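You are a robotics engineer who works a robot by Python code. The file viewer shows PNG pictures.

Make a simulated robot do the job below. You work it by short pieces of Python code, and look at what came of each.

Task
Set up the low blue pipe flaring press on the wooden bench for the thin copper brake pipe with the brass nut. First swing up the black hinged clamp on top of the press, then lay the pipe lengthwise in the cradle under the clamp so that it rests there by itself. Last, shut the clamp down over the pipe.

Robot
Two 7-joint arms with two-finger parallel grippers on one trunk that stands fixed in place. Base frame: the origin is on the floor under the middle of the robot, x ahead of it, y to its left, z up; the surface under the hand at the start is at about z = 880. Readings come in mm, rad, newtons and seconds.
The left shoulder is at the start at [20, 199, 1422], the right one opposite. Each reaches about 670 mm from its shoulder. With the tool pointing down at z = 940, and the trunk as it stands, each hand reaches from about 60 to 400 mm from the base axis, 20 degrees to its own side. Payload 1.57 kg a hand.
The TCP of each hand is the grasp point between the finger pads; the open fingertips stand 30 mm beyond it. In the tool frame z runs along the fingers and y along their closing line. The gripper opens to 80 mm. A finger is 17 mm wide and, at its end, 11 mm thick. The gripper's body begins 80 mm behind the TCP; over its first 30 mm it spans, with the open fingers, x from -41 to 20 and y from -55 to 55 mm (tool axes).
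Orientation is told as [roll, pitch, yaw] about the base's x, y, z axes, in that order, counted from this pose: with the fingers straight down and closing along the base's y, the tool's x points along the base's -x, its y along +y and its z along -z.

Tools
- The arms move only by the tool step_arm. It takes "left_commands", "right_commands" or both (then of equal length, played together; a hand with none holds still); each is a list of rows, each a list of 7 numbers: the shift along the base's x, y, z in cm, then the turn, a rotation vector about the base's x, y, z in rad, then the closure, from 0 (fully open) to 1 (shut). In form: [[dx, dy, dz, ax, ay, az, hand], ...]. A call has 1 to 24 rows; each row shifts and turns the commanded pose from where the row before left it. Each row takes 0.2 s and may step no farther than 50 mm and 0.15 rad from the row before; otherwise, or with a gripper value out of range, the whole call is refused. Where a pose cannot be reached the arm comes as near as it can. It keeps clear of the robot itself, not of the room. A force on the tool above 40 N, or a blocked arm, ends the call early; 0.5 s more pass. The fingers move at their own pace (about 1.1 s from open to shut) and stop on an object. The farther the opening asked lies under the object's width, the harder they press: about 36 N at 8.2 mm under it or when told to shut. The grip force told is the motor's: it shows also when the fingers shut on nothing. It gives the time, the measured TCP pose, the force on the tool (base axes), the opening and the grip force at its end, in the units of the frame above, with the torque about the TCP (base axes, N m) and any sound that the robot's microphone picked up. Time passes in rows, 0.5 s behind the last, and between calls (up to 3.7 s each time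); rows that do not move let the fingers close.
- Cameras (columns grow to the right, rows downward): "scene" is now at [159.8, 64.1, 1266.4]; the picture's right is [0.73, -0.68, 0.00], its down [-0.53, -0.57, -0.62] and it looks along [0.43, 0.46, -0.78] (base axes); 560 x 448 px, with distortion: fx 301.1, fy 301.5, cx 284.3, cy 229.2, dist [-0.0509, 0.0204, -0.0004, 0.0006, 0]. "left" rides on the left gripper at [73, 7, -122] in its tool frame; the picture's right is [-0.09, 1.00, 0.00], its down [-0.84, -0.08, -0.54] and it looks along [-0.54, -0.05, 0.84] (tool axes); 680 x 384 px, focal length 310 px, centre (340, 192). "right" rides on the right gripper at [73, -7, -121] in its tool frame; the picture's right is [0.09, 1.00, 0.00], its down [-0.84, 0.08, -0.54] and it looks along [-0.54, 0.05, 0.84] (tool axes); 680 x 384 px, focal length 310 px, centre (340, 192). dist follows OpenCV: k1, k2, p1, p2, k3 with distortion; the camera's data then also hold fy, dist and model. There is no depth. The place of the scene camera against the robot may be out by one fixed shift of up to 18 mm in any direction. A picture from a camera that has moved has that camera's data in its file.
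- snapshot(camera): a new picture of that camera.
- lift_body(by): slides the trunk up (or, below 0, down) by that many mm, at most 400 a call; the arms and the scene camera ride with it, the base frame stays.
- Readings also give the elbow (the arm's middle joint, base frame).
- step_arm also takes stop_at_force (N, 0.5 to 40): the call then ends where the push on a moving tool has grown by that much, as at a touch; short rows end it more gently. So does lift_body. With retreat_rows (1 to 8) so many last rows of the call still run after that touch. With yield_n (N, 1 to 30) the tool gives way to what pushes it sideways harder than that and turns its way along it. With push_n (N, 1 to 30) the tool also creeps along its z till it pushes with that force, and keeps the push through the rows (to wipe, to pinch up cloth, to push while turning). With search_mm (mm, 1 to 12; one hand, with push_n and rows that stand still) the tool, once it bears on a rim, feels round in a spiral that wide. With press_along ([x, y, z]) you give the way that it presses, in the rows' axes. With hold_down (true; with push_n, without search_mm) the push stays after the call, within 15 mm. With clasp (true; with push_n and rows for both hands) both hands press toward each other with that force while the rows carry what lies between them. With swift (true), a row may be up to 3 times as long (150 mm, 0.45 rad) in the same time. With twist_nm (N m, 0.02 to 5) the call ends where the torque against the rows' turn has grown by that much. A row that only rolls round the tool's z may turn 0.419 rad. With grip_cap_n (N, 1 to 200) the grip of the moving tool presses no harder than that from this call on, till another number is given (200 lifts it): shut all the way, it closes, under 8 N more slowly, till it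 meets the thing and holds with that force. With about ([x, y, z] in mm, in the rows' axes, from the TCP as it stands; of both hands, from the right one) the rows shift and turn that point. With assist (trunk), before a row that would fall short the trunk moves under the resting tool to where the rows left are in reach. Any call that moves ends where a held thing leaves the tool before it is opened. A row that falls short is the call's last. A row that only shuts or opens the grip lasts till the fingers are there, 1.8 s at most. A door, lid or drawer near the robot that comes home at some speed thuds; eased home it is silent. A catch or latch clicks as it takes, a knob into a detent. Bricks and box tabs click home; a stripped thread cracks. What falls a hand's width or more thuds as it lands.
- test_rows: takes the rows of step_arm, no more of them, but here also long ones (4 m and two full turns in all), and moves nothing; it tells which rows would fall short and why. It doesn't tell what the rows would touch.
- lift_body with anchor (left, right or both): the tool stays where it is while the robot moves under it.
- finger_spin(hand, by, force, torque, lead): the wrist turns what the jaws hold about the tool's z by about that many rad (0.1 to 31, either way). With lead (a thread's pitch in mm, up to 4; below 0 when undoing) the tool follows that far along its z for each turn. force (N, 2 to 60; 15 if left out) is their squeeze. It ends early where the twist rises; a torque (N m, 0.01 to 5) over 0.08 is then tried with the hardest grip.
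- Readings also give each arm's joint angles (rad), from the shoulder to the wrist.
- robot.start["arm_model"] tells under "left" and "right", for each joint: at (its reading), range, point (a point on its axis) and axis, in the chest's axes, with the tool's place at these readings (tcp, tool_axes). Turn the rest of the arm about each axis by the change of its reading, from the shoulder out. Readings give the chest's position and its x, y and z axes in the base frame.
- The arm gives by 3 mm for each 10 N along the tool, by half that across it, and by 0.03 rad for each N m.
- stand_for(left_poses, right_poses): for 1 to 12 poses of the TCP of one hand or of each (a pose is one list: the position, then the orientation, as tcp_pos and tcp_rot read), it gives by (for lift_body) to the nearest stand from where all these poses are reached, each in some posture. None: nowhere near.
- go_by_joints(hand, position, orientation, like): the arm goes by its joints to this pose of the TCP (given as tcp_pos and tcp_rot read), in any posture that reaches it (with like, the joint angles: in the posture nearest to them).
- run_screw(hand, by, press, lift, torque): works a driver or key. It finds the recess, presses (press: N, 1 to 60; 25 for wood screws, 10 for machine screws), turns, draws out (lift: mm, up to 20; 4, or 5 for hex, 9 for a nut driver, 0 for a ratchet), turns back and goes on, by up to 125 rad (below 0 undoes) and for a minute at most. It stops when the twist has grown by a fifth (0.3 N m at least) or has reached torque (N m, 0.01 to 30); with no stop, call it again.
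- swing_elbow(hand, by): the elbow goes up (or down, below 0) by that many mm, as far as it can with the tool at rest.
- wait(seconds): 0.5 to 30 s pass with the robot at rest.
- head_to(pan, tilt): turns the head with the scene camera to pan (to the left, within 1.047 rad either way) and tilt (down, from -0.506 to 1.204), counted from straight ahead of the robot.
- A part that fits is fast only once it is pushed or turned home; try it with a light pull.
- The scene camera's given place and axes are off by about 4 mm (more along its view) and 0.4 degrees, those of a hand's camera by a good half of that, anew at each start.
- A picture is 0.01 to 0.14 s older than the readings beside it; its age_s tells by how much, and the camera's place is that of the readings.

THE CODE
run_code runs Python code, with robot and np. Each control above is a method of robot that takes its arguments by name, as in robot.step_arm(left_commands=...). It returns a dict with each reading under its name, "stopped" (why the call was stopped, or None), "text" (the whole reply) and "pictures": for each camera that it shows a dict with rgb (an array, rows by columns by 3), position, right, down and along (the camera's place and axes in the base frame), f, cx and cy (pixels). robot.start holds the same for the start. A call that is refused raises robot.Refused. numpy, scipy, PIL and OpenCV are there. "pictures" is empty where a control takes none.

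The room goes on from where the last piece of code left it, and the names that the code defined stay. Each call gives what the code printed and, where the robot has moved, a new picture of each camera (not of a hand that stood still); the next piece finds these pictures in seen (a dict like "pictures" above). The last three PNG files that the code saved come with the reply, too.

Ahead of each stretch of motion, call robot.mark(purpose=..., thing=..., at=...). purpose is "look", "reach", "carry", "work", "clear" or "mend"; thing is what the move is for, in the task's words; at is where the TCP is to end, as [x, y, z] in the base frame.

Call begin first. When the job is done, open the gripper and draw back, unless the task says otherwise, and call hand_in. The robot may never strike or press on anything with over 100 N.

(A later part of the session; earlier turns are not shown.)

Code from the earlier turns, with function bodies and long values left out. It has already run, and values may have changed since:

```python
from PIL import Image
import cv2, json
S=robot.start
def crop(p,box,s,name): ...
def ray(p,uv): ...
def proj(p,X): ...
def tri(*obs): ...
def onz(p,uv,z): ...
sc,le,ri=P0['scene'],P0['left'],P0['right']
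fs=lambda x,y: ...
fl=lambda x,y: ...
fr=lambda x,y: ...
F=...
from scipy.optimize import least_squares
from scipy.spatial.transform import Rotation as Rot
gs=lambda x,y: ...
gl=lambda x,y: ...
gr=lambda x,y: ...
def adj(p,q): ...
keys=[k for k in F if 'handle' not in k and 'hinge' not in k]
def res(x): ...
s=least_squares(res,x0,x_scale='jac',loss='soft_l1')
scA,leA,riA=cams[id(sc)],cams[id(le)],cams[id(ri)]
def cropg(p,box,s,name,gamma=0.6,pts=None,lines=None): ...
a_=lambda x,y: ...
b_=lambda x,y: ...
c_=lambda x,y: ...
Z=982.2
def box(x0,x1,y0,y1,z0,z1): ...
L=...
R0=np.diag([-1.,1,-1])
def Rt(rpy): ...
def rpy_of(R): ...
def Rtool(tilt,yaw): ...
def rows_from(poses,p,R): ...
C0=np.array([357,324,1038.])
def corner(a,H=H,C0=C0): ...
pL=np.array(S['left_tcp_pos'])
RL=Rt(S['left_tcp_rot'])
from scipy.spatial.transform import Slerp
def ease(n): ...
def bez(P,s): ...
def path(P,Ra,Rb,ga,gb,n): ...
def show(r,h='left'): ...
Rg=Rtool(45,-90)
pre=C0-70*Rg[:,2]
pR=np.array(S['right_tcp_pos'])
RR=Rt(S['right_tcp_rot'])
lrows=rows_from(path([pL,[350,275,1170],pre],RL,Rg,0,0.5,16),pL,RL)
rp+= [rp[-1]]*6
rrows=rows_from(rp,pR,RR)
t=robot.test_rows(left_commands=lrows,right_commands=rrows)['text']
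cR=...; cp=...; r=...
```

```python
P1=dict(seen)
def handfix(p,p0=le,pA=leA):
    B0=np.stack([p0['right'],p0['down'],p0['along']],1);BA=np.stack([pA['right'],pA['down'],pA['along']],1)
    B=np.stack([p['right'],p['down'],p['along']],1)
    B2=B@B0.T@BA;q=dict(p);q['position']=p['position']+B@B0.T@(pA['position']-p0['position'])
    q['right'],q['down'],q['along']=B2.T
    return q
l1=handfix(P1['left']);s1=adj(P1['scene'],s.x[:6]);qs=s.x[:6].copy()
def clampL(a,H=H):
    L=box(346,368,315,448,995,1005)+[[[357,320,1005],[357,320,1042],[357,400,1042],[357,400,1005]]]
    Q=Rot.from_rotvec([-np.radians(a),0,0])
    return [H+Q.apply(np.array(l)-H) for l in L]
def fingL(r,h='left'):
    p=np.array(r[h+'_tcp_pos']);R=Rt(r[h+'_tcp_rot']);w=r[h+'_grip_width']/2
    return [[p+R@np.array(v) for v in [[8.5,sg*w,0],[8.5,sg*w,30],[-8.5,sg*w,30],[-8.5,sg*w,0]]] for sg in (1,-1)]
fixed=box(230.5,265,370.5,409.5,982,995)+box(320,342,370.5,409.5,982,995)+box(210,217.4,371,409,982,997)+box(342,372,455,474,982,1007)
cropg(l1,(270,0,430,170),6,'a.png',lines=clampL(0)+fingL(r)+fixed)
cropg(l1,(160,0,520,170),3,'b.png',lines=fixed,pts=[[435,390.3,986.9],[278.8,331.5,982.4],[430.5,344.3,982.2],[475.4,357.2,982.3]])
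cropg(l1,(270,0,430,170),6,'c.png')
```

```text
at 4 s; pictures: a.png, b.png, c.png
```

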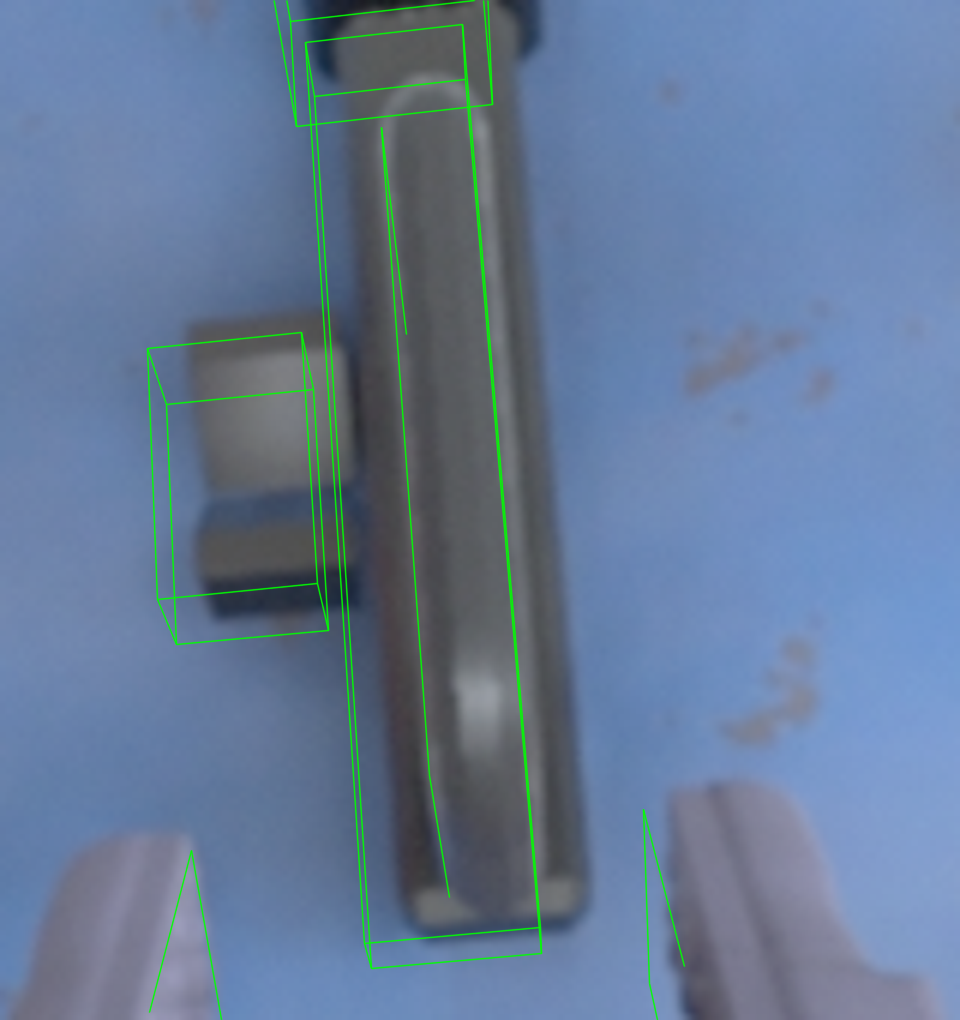

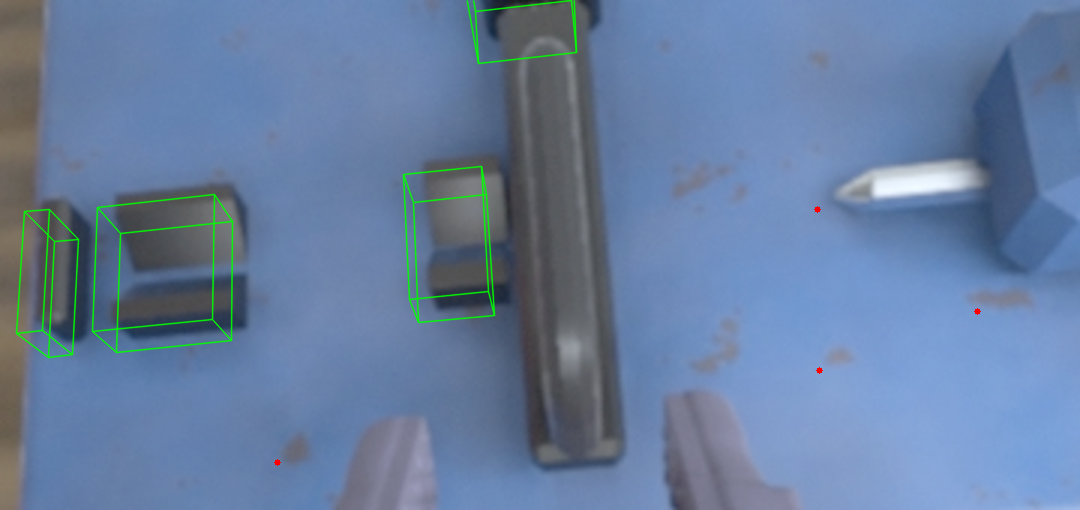

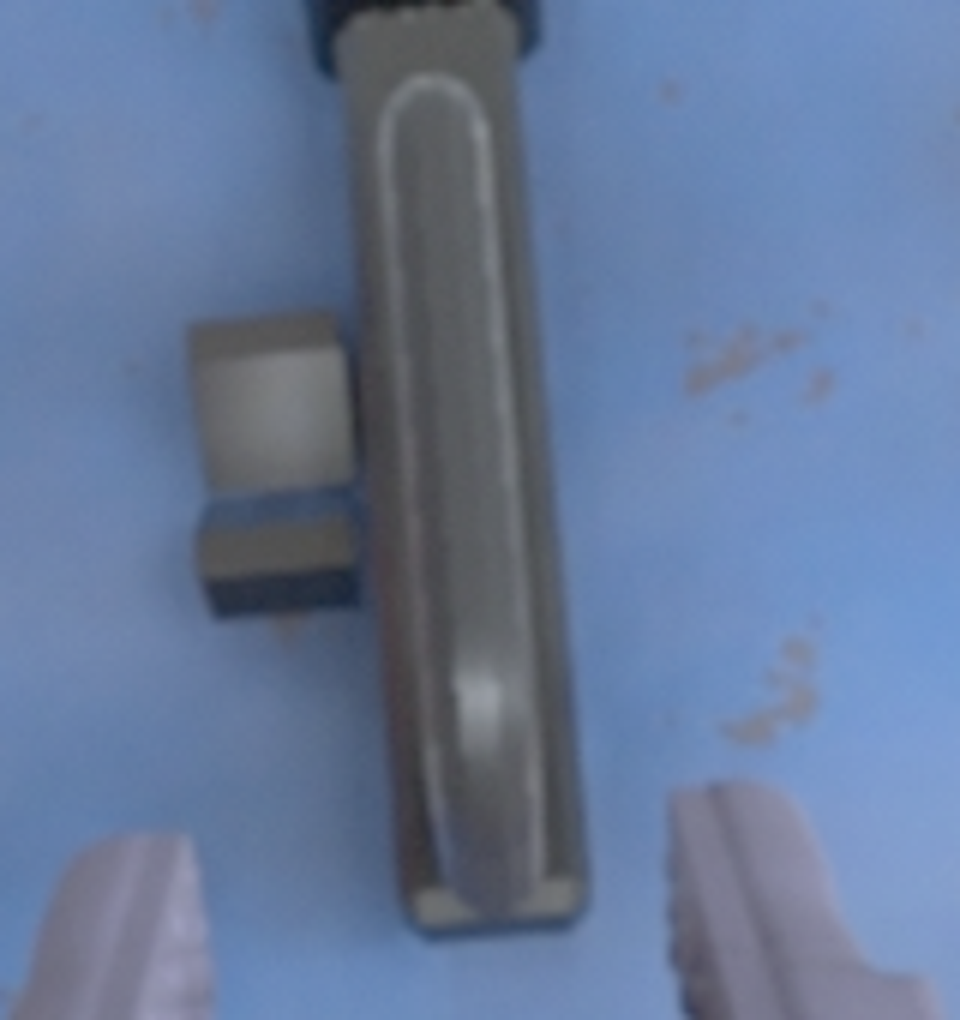

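```python
sn=robot.snapshot(camera='left');print(sn['text'])
l1r=sn['pictures']['left']
print({a:b for a,b in l1r.items() if a!='rgb'});print({a:b for a,b in P1['left'].items() if a!='rgb'})
g=lambda p:cv2.cvtColor(p['rgb'],cv2.COLOR_RGB2GRAY).astype(np.float32)
print(cv2.phaseCorrelate(g(l1r)[:130],g(P1['left'])[:130]))
for nm,p,rr in [('l0',le,S),('l1',l1r,r)]:
    R=Rt(rr['left_tcp_rot']);print(nm,R.T@(p['position']-rr['left_tcp_pos']),R.T@p['right'],R.T@p['along'])
cropg(l1r,(160,40,340,170),6,'a.png')
cropg(l1r,(340,30,520,160),6,'b.png')
cropg(le,(230,110,460,200),5,'c.png',lines=fingL(S))
```

```text
taken
{'position': array([ 363.6,  237.9, 1224.2]), 'right': array([ 0.996, -0.066, -0.068]), 'down': array([-0.079, -0.974, -0.212]), 'along': array([-0.052,  0.216, -0.975]), 'f': 310.5, 'cx': 340.0, 'cy': 192.0, 'age_s': 0.106}
{'position': array([ 363.6,  237.9, 1224.2]), 'right': array([ 0.996, -0.066, -0.068]), 'down': array([-0.079, -0.974, -0.212]), 'along': array([-0.052,  0.216, -0.975]), 'f': 310.5, 'cx': 340.0, 'cy': 192.0, 'age_s': 0.106}
((0.004892123698084561, 0.4987038639289523), 1.0006929861469034)
l0 [  71.596    3.95  -121.104] [-0.094  0.996  0.001] [-0.539 -0.052  0.84 ]
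l1 [  71.663    6.972 -122.424] [-0.092  0.996  0.001] [-0.54  -0.051  0.84 ]
at 4 s; pictures: a.png, b.png, c.png
```

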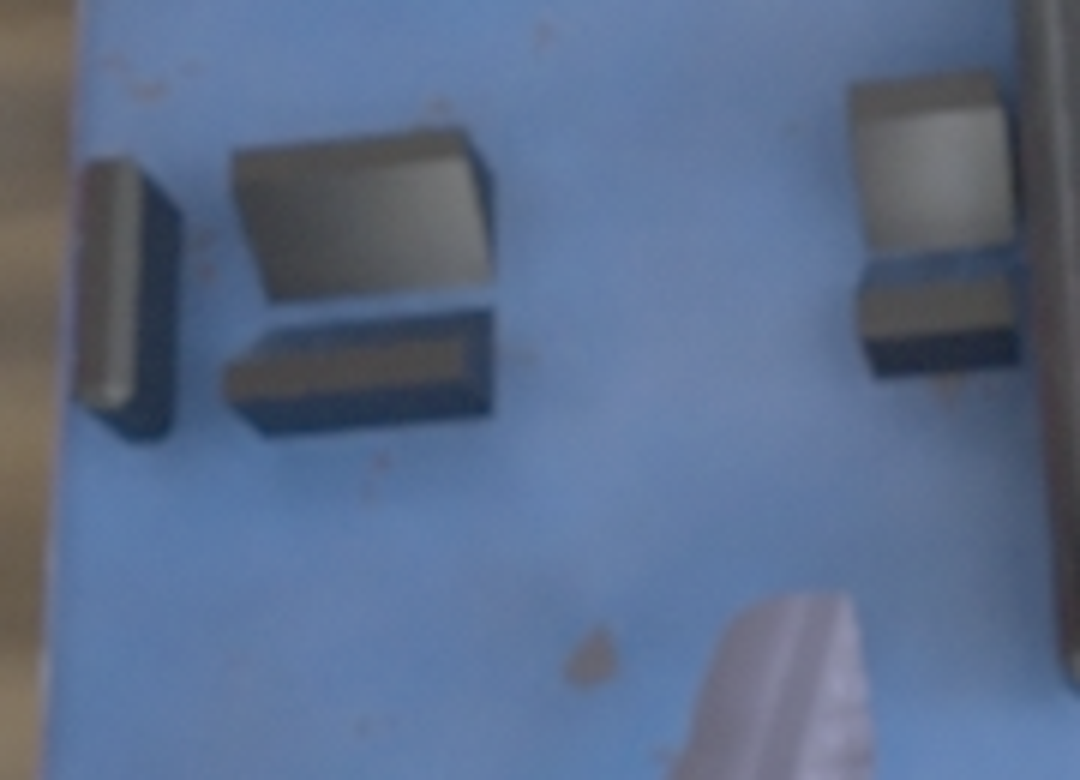

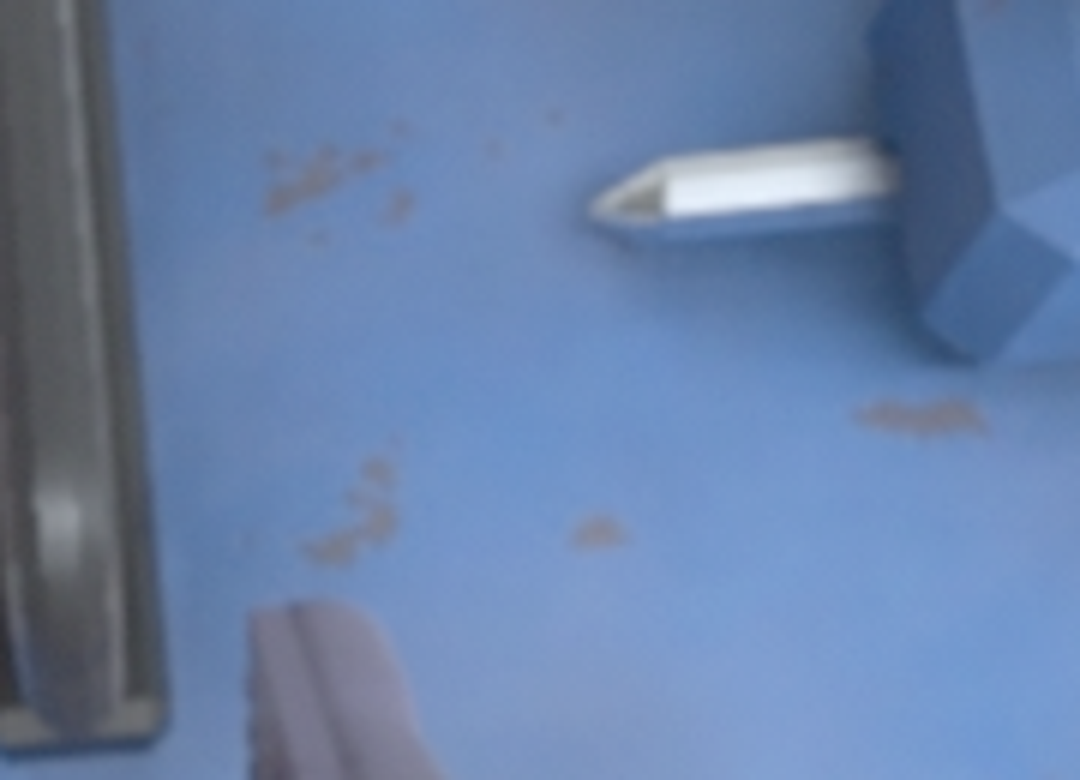

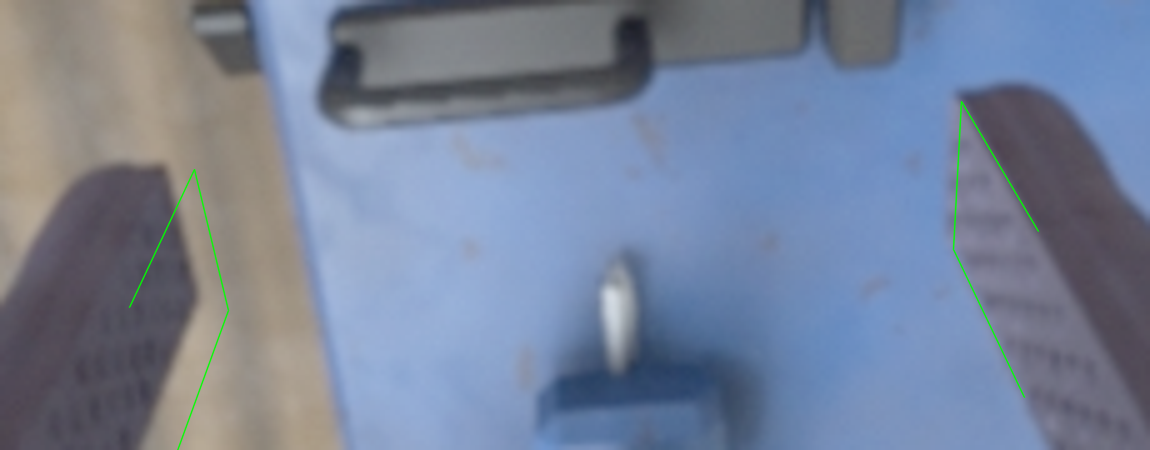

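```python
ha=lambda x,y:(l1r,(160+x/6-.5,40+y/6-.5))
hb=lambda x,y:(l1r,(340+x/6-.5,30+y/6-.5))
G={k:list(v) for k,v in F.items() if k in keys and k!='plate front -x'}
G['ram tip'].append(hb(590,210));G['rust'].append(ha(593,660));G['V2 far top -x'].append(ha(850,86));G['V1 far top +x'].append(ha(462,129))
G['V1 near top +x'].append(ha(464,378));G['V2 near top -x'].append(ha(860,338));G['rust3'].append(hb(598,533));G['rust4'].append(hb(925,416));G.pop('rust2')
G['V1 base-']=[(sc,b_(543,587)),ha(265,437)];G['V1 base+']=[(sc,b_(826,432)),ha(492,413),fr(795,70)]
G['V1 far top -x']=[(sc,b_(335,317)),ha(233,153),fl(484,48)]
G['V2 base-']=[(sc,a_(390,722)),ha(873,379),(ri,c_(563,84))];G['V2 base+']=[(sc,a_(512,655)),ha(1020,364),(ri,c_(486,237))]
def cadj(p,q):
    B=np.stack([p['right'],p['down'],p['along']],1)
    return adj(p,np.r_[B@q[:3],B@q[3:]])
def bundle(G,pics,extra=None):
    ks=list(G);n=len(pics);mi={'s':0,'l':1,'r':2};o=18+6*n
    def camsof(x): return {id(p):cadj(p,x[6*mi[m]:6*mi[m]+6]+x[18+6*i:24+6*i]) for i,(p,m) in enumerate(pics)}
    def res(x):
        c=camsof(x)
        rr=[x[:3]/10,x[3:6]/.006,x[6:9]/1.8,x[9:12]/.004,x[12:15]/1.8,x[15:18]/.004]
        for i in range(n): rr+=[x[18+6*i:21+6*i]/.5,x[21+6*i:24+6*i]/.001]
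        for i,k in enumerate(ks):
            for p,uv in G[k]: rr.append((proj(c[id(p)],x[o+3*i:o+3+3*i])[0]-uv)/.6)
        return np.concatenate(rr)
    s=least_squares(res,np.concatenate([np.zeros(o)]+[tri(*G[k])[0] for k in ks]),x_scale='jac')
    print(s.cost);print(s.x[:o].reshape(-1,6)*[1,1,1,1000,1000,1000])
    c=camsof(s.x)
    for k in ks:print(k,tri(*[(c[id(p)],uv) for p,uv in G[k]]))
    return s.x,c
X,CM=bundle(G,[(sc,'s'),(le,'l'),(ri,'r'),(l1r,'l')])
for p,rr in [(le,S),(l1r,r)]:
    print([proj(CM[id(p)],l[1:3]).round(1).tolist() for l in fingL(rr)])
print('seen l0',(230+960/5-.5,110+95/5-.5),(230+163/5-.5,110+165/5-.5),'l1',hb(250,607)[1],ha(851,595)[1])
```

```text
13.208992899363924
[[ 3.568  1.367 16.129  0.74   1.106 -6.567]
 [-0.814  2.147 -0.037 -1.404 -0.504  4.387]
 [-0.77   1.832  0.802 -4.974 -2.455  0.727]
 [ 0.009  0.003  0.04   0.021  0.031 -0.182]
 [ 0.182  0.02   0.072  0.031  0.282  0.271]
 [-0.059  0.141  0.062 -0.311 -0.153  0.045]
 [-0.245  0.145 -0.075 -0.119 -0.313  0.003]]
ram tip (array([439.6, 389.9, 986.7]), [0.4, 0.7, 0.2, 0.5])
rust (array([283.1, 331.2, 981.6]), [0.3, 0.2, 0.3, 0.2])
V2 far top -x (array([324.9, 409.9, 992. ]), [0.8, 0.7, 0.5, 0.3])
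V1 far top +x (array([269.2, 408.8, 993.9]), [0.1, 0.1, 0.4, 0.2])
V1 near top +x (array([269.5, 370. , 993.8]), [0.2, 0.2, 0.2, 0.4])
V2 near top -x (array([324.1, 370.4, 992. ]), [0.5, 0.5, 0.8, 0.7])
pipe nut end (array([449.4,  69.7, 889.2]), [0.2, 0.1, 0.1])
nut (array([418.9,  69.4, 889.4]), [0.5, 0.4, 0.5])
pipe far end (array([249.9,  69.8, 885.9]), [0.1, 0.1])
rust3 (array([435.3, 343.8, 981.9]), [0.4, 0.2, 0.1, 0.2])
rust4 (array([480.7, 356.7, 982. ]), [1.1, 0.2, 0.6, 0.5])
V1 base- (array([235. , 370.4, 981.5]), [0.1, 0.1])
V1 base+ (array([269.2, 370.1, 982.1]), [0.2, 0.3, 0.1])
V1 far top -x (array([235.2, 409.2, 993.6]), [0.3, 0.3, 0.1])
V2 base- (array([324.9, 369.4, 982.5]), [0.1, 0.2, 0.1])
V2 base+ (array([346. , 369.5, 982.6]), [0.0, 0.0, 0.0])
[[[422.7, 124.6], [421.3, 154.5]], [[269.4, 139.0], [276.1, 167.4]]]
[[[378.3, 127.8], [379.2, 157.1]], [[302.6, 134.7], [307.6, 163.3]]]
seen l0 (421.5, 128.5) (262.1, 142.5) l1 (381.1666666666667, 130.66666666666669) (301.33333333333337, 138.66666666666669)
at 4 s; pictures: none, as the robot has not moved
```

```python
H=np.array([361.5,448,999.5]);C0=np.array([361.5,323.5,1038.])
def go(poses,**kw):
    global cp,cR,r
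    rows=rows_from(poses,cp,cR)
    r=robot.step_arm(left_commands=rows,**kw)
    cp,cR=np.array(poses[-1][0],float),poses[-1][1]
    print('cmd',cp.round(1),rpy_of(cR).round(3));print('\n'.join(l for l in r['text'].split('\n') if not l.startswith(('right','trunk','chest axes','head'))));print('stopped',r['stopped'])
    return r
gp=C0-12*Rg[:,2]
robot.mark(purpose='reach',thing='black hinged clamp',at=[float(v) for v in gp])
ps=path([cp,(cp+gp)/2+[2.2,0,0],gp],Rg,Rg,.5,.62,6)
ps+=[(gp,Rg,1.0)]*4
go(ps,grip_cap_n=14);
```

```text
cmd [ 361.5  315.  1046.5] [ 0.     0.785 -1.571]
time: 7.4
left_tcp_pos: [361.6, 314.1, 1045.9]
left_tcp_rot: [0.002, 0.783, -1.569]
left_wrist_force: [2.4, 0.3, -0.1]
left_mean force: [2.42, 1.3, 0.15]
left_ft_torque: [-0.03, 0.03, -0.01]
left_grip_width: 11.7
left_gripper_force: 15.2
left_joint angles: [1.192, 0.45, -1.957, 1.183, 0.937, -1.581, -0.562]
left_elbow: [227.6, 278.6, 1329.3]
left joints allow a turn about the tool's z of: [2.443, -4.538]
chest position: [0.7, 0.9, 1419.7]
stopped None
at 7 s; pictures: scene, left
```

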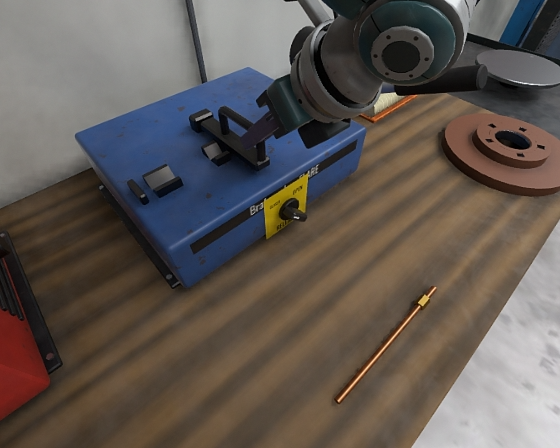

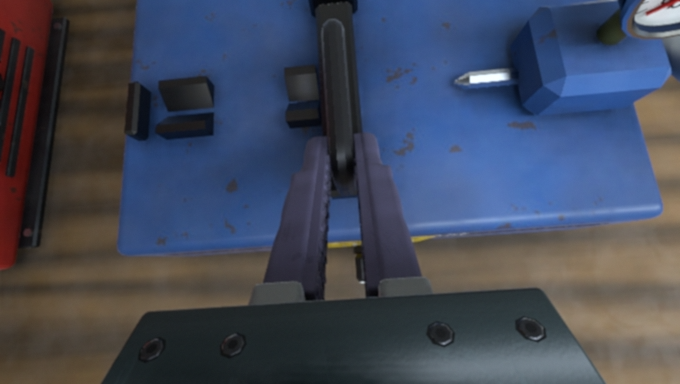

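```python
l2=seen['left'];r2=r
def arcpose(a,g=1.0):
    R=Rtool(45-a*25/105,-90)
    return (corner(a,H,C0)-12*R[:,2],R,g)
robot.mark(purpose='work',thing='black hinged clamp',at=[float(v) for v in arcpose(100)[0]])
go([arcpose(a) for a in np.linspace(0,45,13)[1:]],stop_at_force=15);
s3=cadj(seen['scene'],X[:6]);l3=cadj(seen['left'],X[6:12])
def clampL(a,H=H):
    L=box(350.5,372.5,315,448,994.5,1004.5)+[[[361.5,320,1004.5],[361.5,320,1041.5],[361.5,400,1041.5],[361.5,400,1004.5]]]
    Q=Rot.from_rotvec([-np.radians(a),0,0])
    return [H+Q.apply(np.array(l)-H) for l in L]
fixed=box(235,269.3,370,409.3,982,994)+box(324.7,346,370,409.3,982,994)+box(214.5,222,371,409,982,997)+box(346.5,376.5,455,474,982,1006.5)
cropg(s3,(170,40,300,180),7,'a.png',lines=clampL(45)+fingL(r))
cropg(l3,(260,40,420,240),5,'b.png',lines=clampL(45)+fixed)
```

```text
cmd [ 361.5  380.4 1124.7] [ 0.     0.598 -1.571]
time: 8.5
left_tcp_pos: [362.5, 314.2, 1049.4]
left_tcp_rot: [0.001, 0.774, -1.569]
left_wrist_force: [-0.8, 0.3, 7.0]
left_ft_torque: [-0.05, 0.03, 0.0]
left_grip_width: 11.7
left_gripper_force: 15.6
left_joint angles: [1.201, 0.468, -1.948, 1.21, 0.937, -1.588, -0.564]
left_elbow: [224.3, 285.7, 1329.5]
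left joints allow a turn about the tool's z of: [2.443, -4.538]
chest position: [0.7, 1.1, 1420.0]
stopped in row 2 (left hand): the force on the tool changed by as much as was asked; the commanded pose now lies on the row's line, as far along as the tool got
stopped stopped in row 2 (left hand): the force on the tool changed by as much as was asked; the commanded pose now lies on the row's line, as far along as the tool got
at 9 s; pictures: scene, left, a.png, b.png
```

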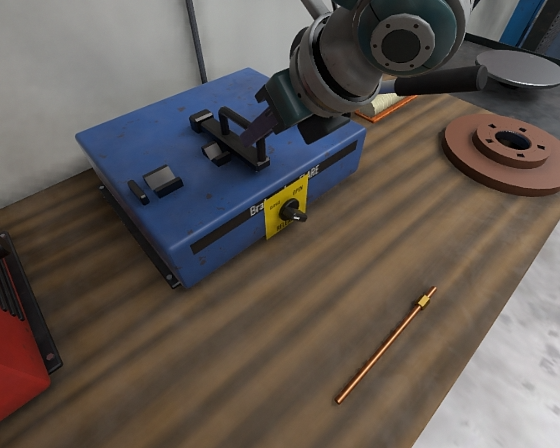

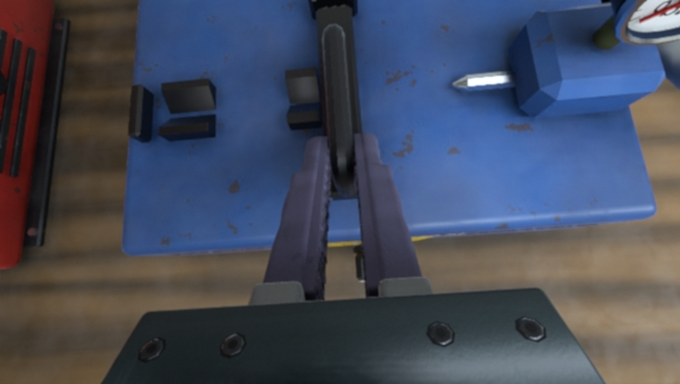

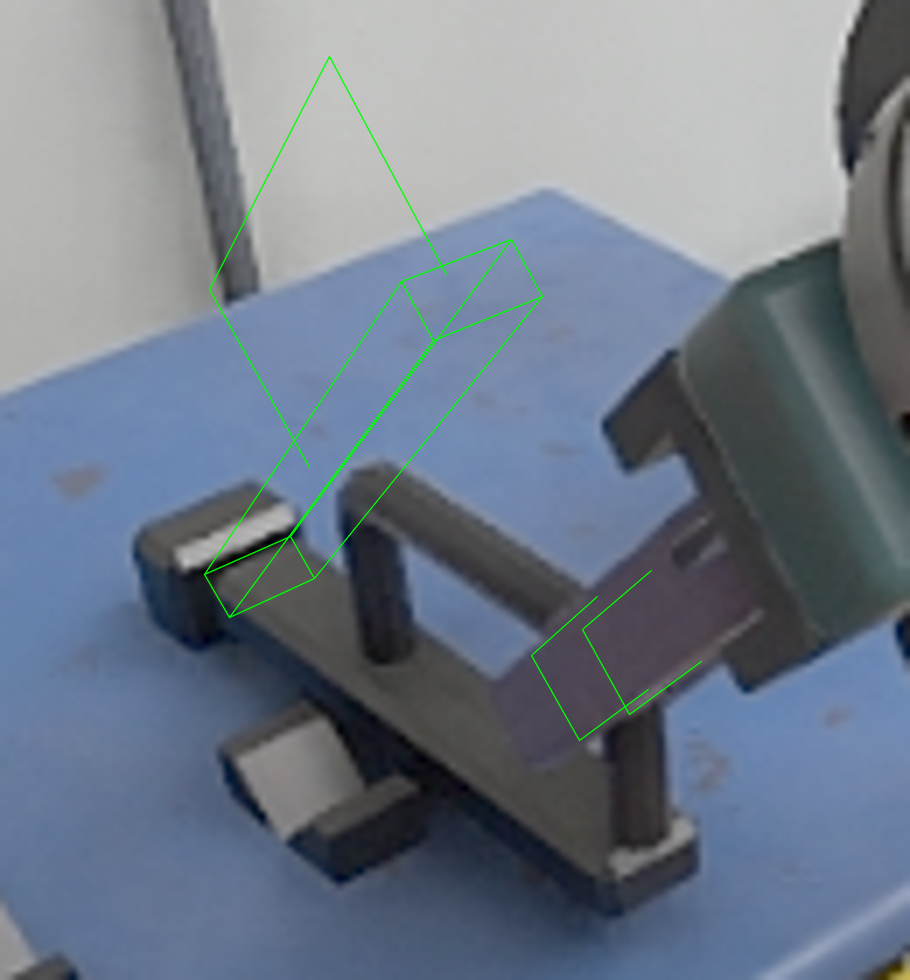

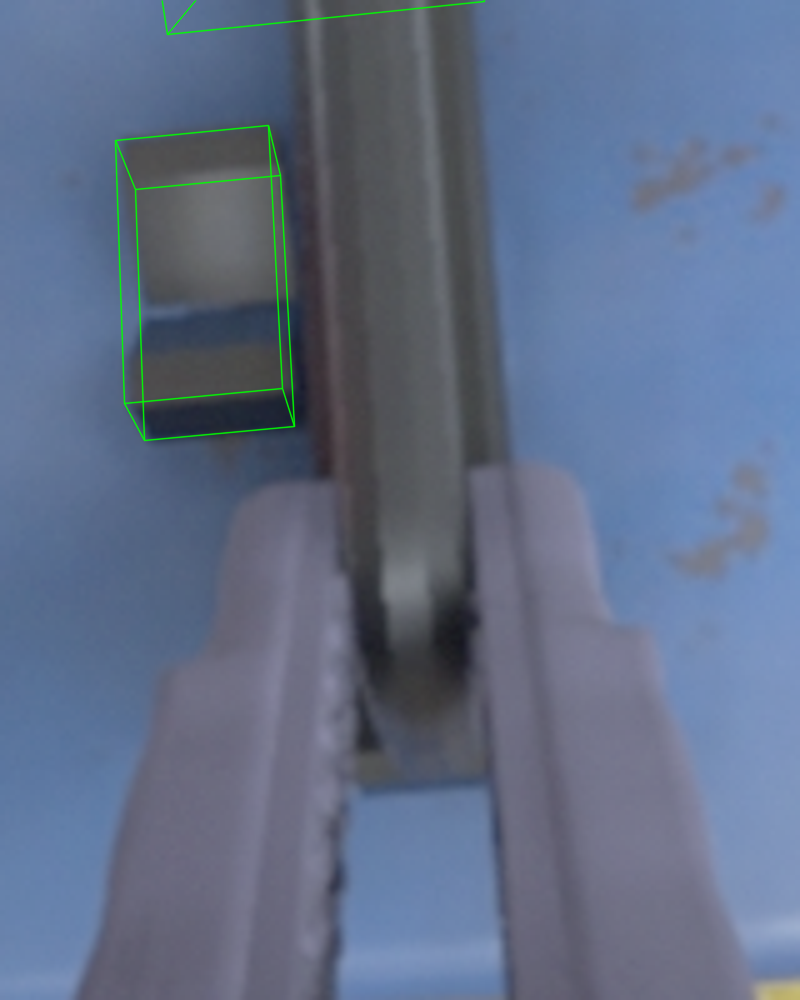

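```python
w=robot.wait(seconds=0.5);print('\n'.join(l for l in w['text'].split('\n') if l.startswith('left') or 'sound' in l))
sc0=CM[id(sc)]
cropg(sc0,(225,125,285,180),14,'a.png',lines=clampL(0))
cropg(s3,(225,125,285,180),14,'b.png',lines=clampL(0))
A=np.hstack([l2['rgb'][0:220,290:400],l3['rgb'][0:220,290:400]])
Image.fromarray((255*(A/255.)**.6).astype(np.uint8)).resize((1100,1100),Image.BICUBIC).save('c.png')
print(l2['position'],seen['left']['position'])
```

```text
left_tcp_pos: [362.5, 314.2, 1049.4]
left_tcp_rot: [0.003, 0.774, -1.569]
left_wrist_force: [2.1, 1.5, 3.8]
left_mean force: [0.64, 1.6, 5.61]
left_ft_torque: [0.02, 0.04, 0.02]
left_grip_width: 11.7
left_gripper_force: 14.7
left_joint angles: [1.201, 0.468, -1.948, 1.213, 0.937, -1.59, -0.562]
left_elbow: [224.6, 284.7, 1331.0]
[ 369.   279.5 1184.2] [ 368.9  281.9 1187.5]
at 9 s; pictures: scene, a.png, b.png, c.png
```

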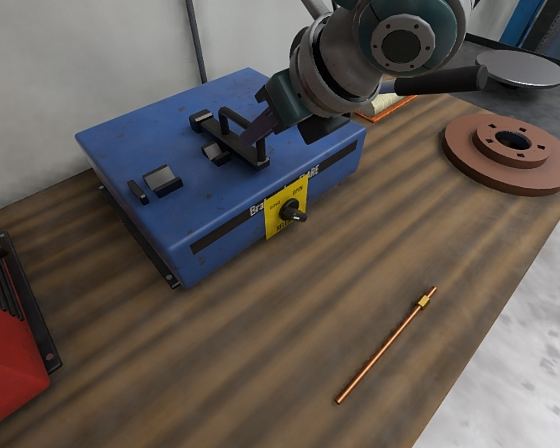

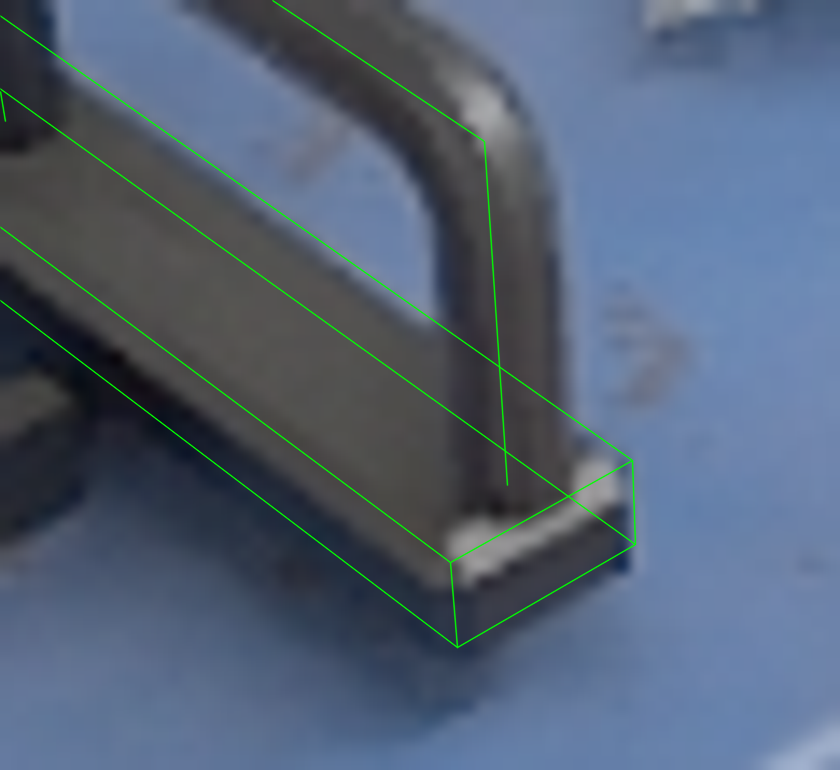

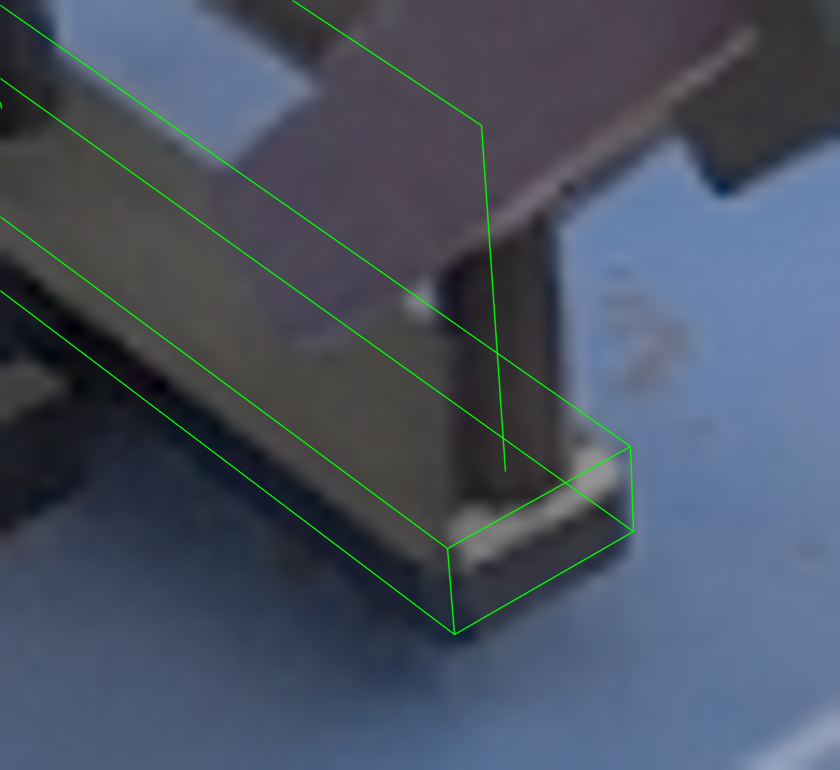

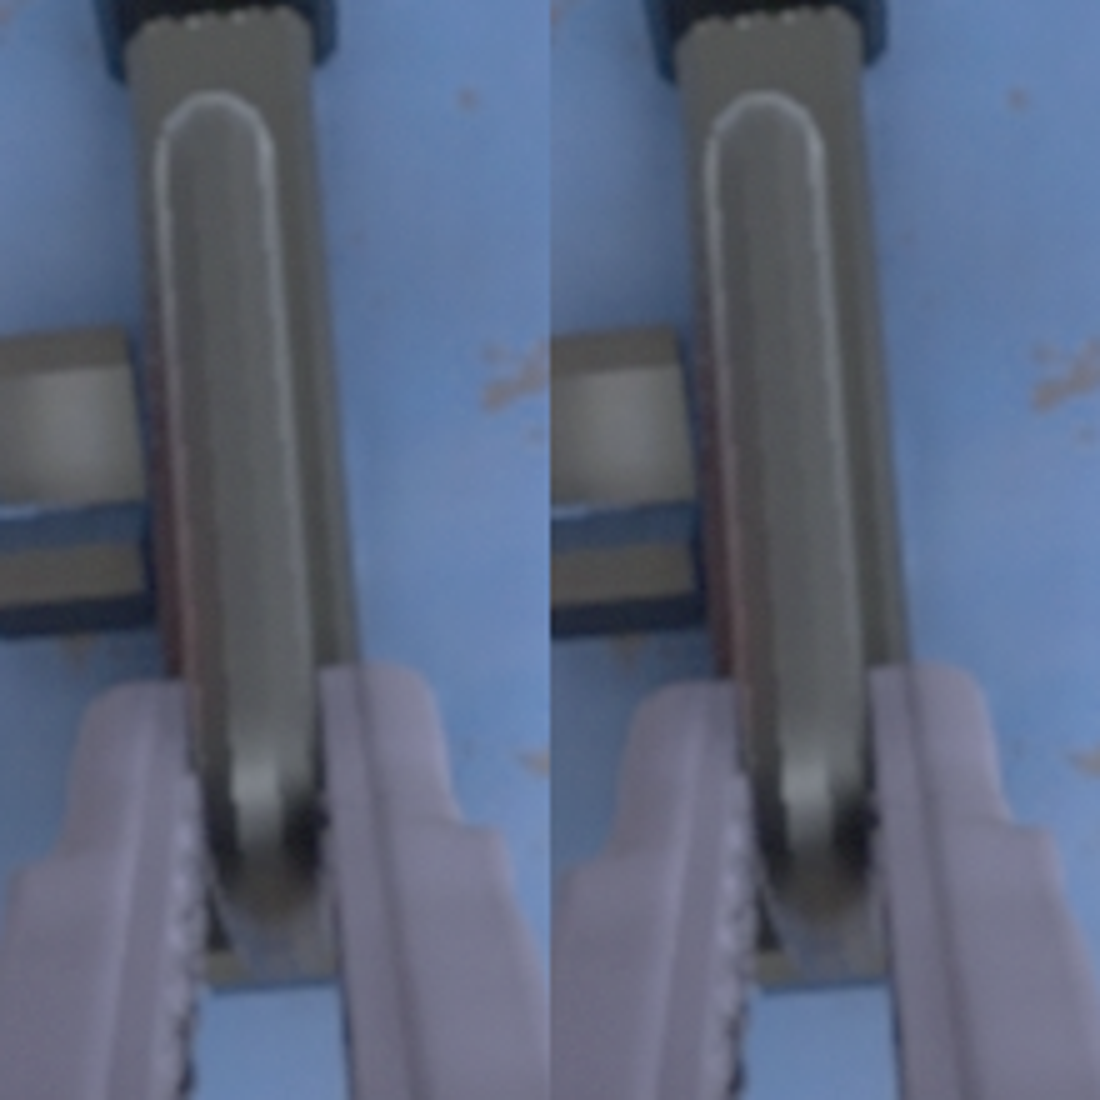

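```python
print(r2['pictures'].keys(), r['text'][-400:])
def avg(cam,n=6):
    ps=[robot.snapshot(camera=cam)['pictures'][cam] for _ in range(n)]
    p=dict(ps[0]);p['rgb']=np.mean([q['rgb'] for q in ps],0);return p
sA=cadj(avg('scene'),X[:6]);rA=cadj(avg('right'),X[12:18])
cropg(sA,(245,160,325,250),11,'a.png',gamma=.7)
cropg(sA,(180,95,290,185),10,'b.png',gamma=.45)
cropg(rA,(600,40,680,150),9,'c.png',gamma=.6)
```

```text
dict_keys([]) low a turn about the tool's z of: [2.443, -4.538]
trunk travel left (down, up): [-795.0, 445.0]
chest position: [0.7, 1.1, 1420.0]
chest axes: [[1.0, 0.0, 0.0004], [0.0, 1.0, 0.0005], [-0.0004, -0.0005, 1.0]]
head pan, tilt: [0.819, 0.895]
stopped in row 2 (left hand): the force on the tool changed by as much as was asked; the commanded pose now lies on the row's line, as far along as the tool got
at 9 s; pictures: a.png, b.png, c.png
```

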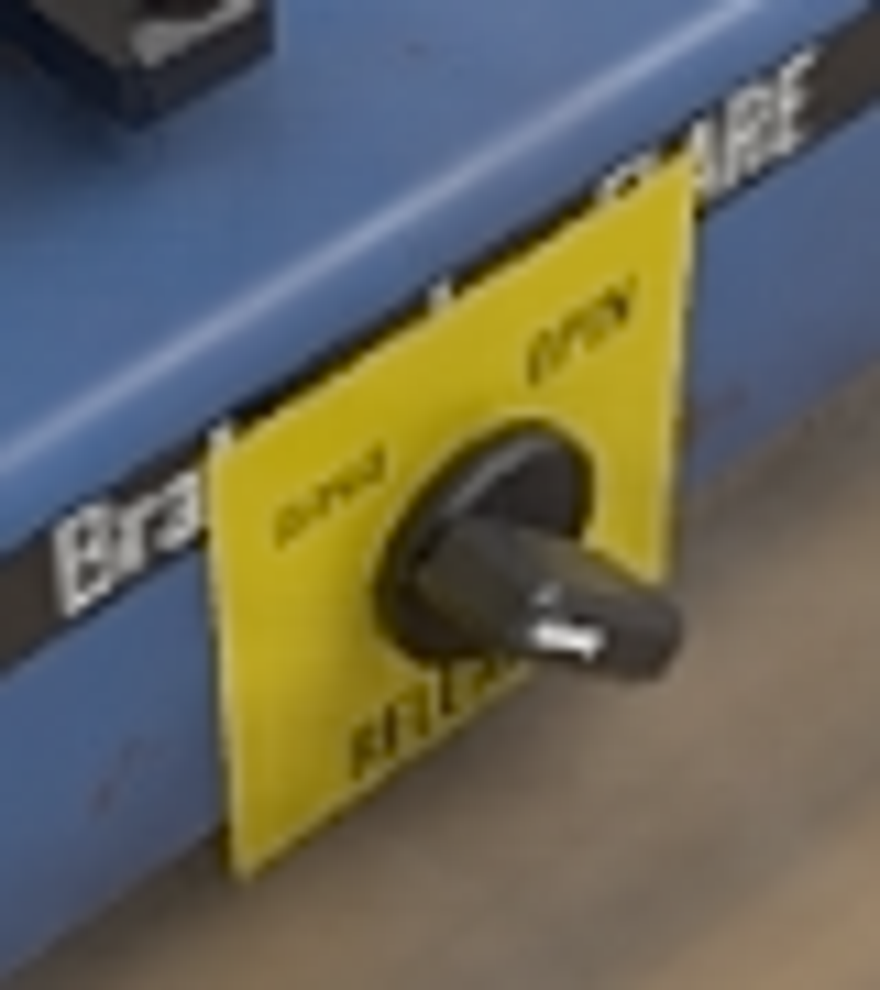

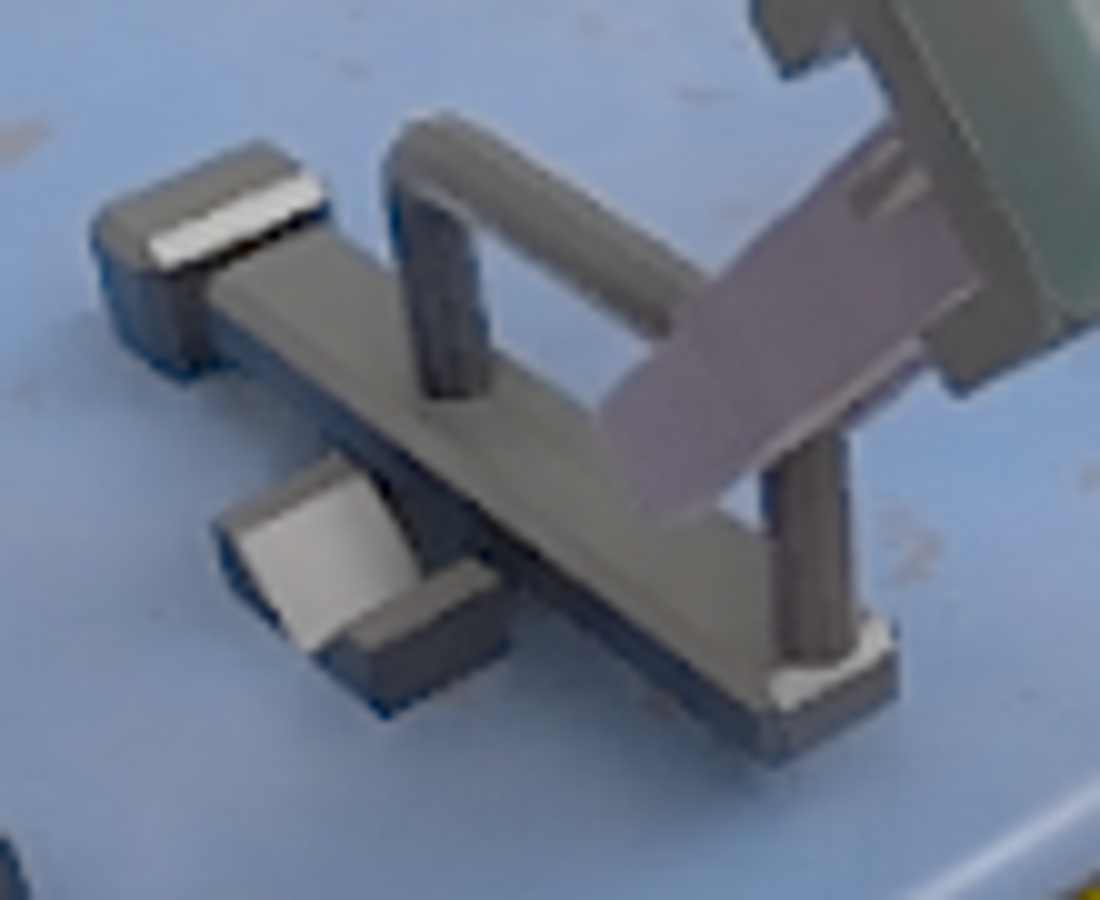

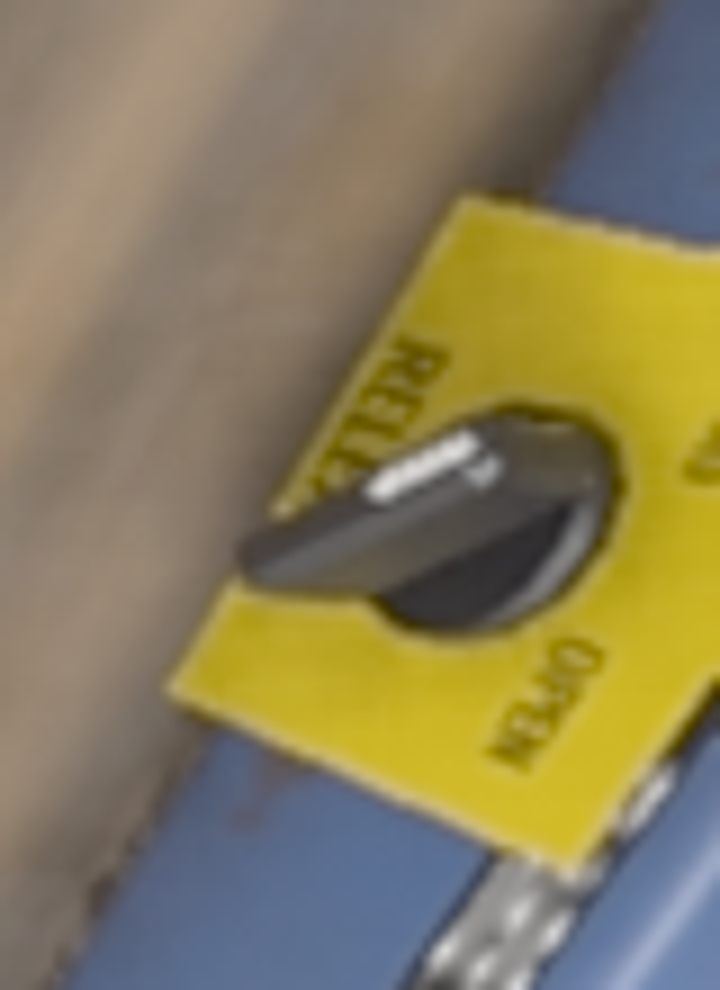

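```python
cp=arcpose(1.0)[0];cR=Rtool(44.5,-90)
H=np.array([361.5,460,999.5])
C0=cp+12*cR[:,2]+[0,.3,1.2]
print(C0)
def arcpose(a,g=1.0):
    R=Rtool(44.5-min(a,10)-max(a-10,0)*15/95,-90)
    return (corner(a,H,C0)-12*R[:,2],R,g)
robot.mark(purpose='work',thing='black hinged clamp',at=[float(v) for v in arcpose(100)[0]])
go([arcpose(a) for a in [-.25,0,.3,.6,1.0,1.4,1.8]],grip_cap_n=200);
s3=cadj(r['pictures']['scene'],X[:6]) if r['pictures'] else cadj(robot.snapshot(camera='scene')['pictures']['scene'],X[:6])
cropg(s3,(225,125,285,180),14,'a.png',lines=clampL(0))
```

```text
[ 361.5    324.452 1041.328]
cmd [ 361.5  317.7 1054.4] [ 0.     0.745 -1.571]
time: 10.8
left_tcp_pos: [361.7, 316.1, 1050.7]
left_tcp_rot: [0.003, 0.741, -1.573]
left_wrist_force: [6.8, 0.0, -11.9]
left_ft_torque: [0.15, 0.03, 0.02]
left_grip_width: 11.6
left_gripper_force: 35.8
left_joint angles: [1.213, 0.504, -1.937, 1.251, 0.944, -1.574, -0.572]
left_elbow: [223.6, 293.0, 1336.2]
left joints allow a turn about the tool's z of: [2.443, -4.712]
chest position: [0.8, 0.5, 1419.6]
stopped None
at 11 s; pictures: scene, a.png
```

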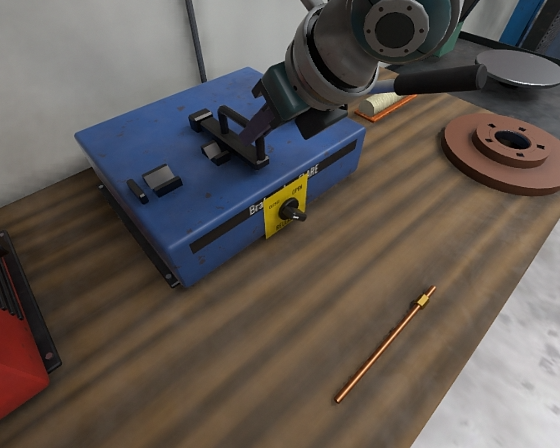

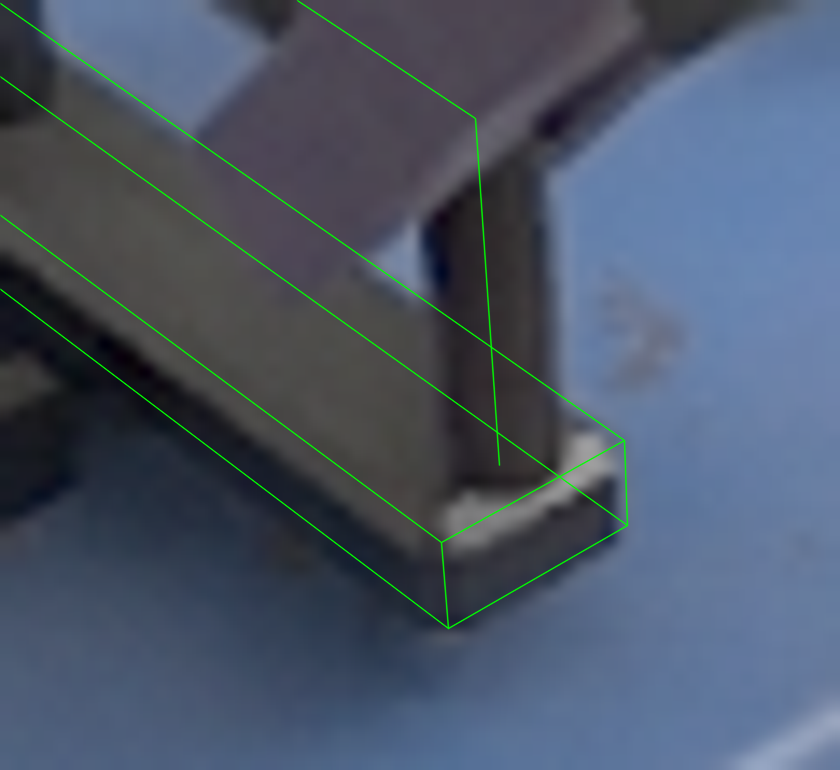

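```python
H[0]=C0[0]=362.0
go([arcpose(a) for a in [2.2,2.6,3.0,3.4]]);
s3=cadj(robot.snapshot(camera='scene')['pictures']['scene'],X[:6])
cropg(s3,(225,125,285,180),14,'a.png',lines=clampL(0))
```

```text
cmd [ 362.   319.3 1058.3] [ 0.     0.717 -1.571]
time: 11.9
left_tcp_pos: [362.4, 316.3, 1051.4]
left_tcp_rot: [-0.003, 0.708, -1.579]
left_wrist_force: [5.8, -0.9, -16.2]
left_ft_torque: [0.07, -0.1, 0.06]
left_grip_width: 11.6
left_gripper_force: 35.5
left_joint angles: [1.223, 0.534, -1.925, 1.276, 0.958, -1.557, -0.592]
left_elbow: [223.3, 299.1, 1336.0]
left joints allow a turn about the tool's z of: [2.443, -4.712]
chest position: [-1.2, -0.9, 1420.5]
stopped None
at 12 s; pictures: scene, a.png
```

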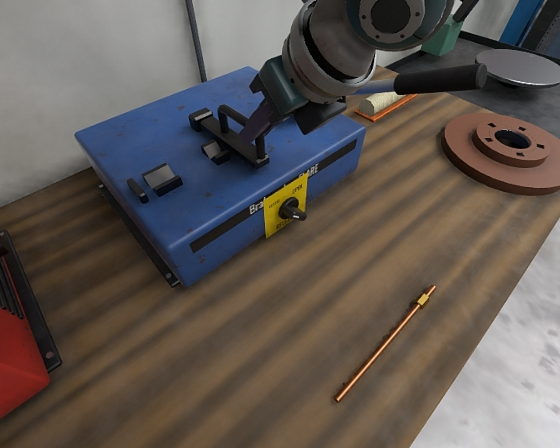

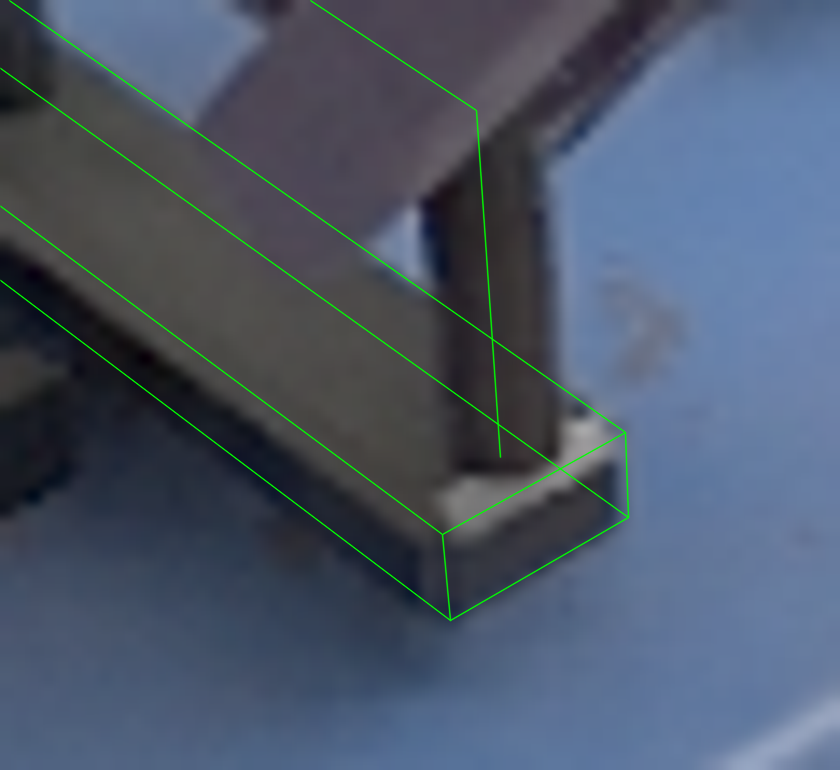

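```python
go([arcpose(a) for a in [3.9,4.4,4.9,5.4]]);
s3=cadj(robot.snapshot(camera='scene')['pictures']['scene'],X[:6])
cropg(s3,(225,125,285,180),14,'a.png',lines=clampL(0))
```

```text
cmd [ 362.   321.4 1063.2] [ 0.     0.682 -1.571]
time: 13.0
left_tcp_pos: [362.6, 317.6, 1056.1]
left_tcp_rot: [0.003, 0.668, -1.574]
left_wrist_force: [6.1, -0.3, -16.6]
left_ft_torque: [-0.2, -0.01, -0.1]
left_grip_width: 11.6
left_gripper_force: 36.1
left_joint angles: [1.241, 0.583, -1.908, 1.326, 0.969, -1.541, -0.602]
left_elbow: [219.5, 309.7, 1345.1]
left joints allow a turn about the tool's z of: [2.443, -4.712]
chest position: [-1.1, -0.9, 1420.7]
stopped None
at 13 s; pictures: scene, left, a.png
```

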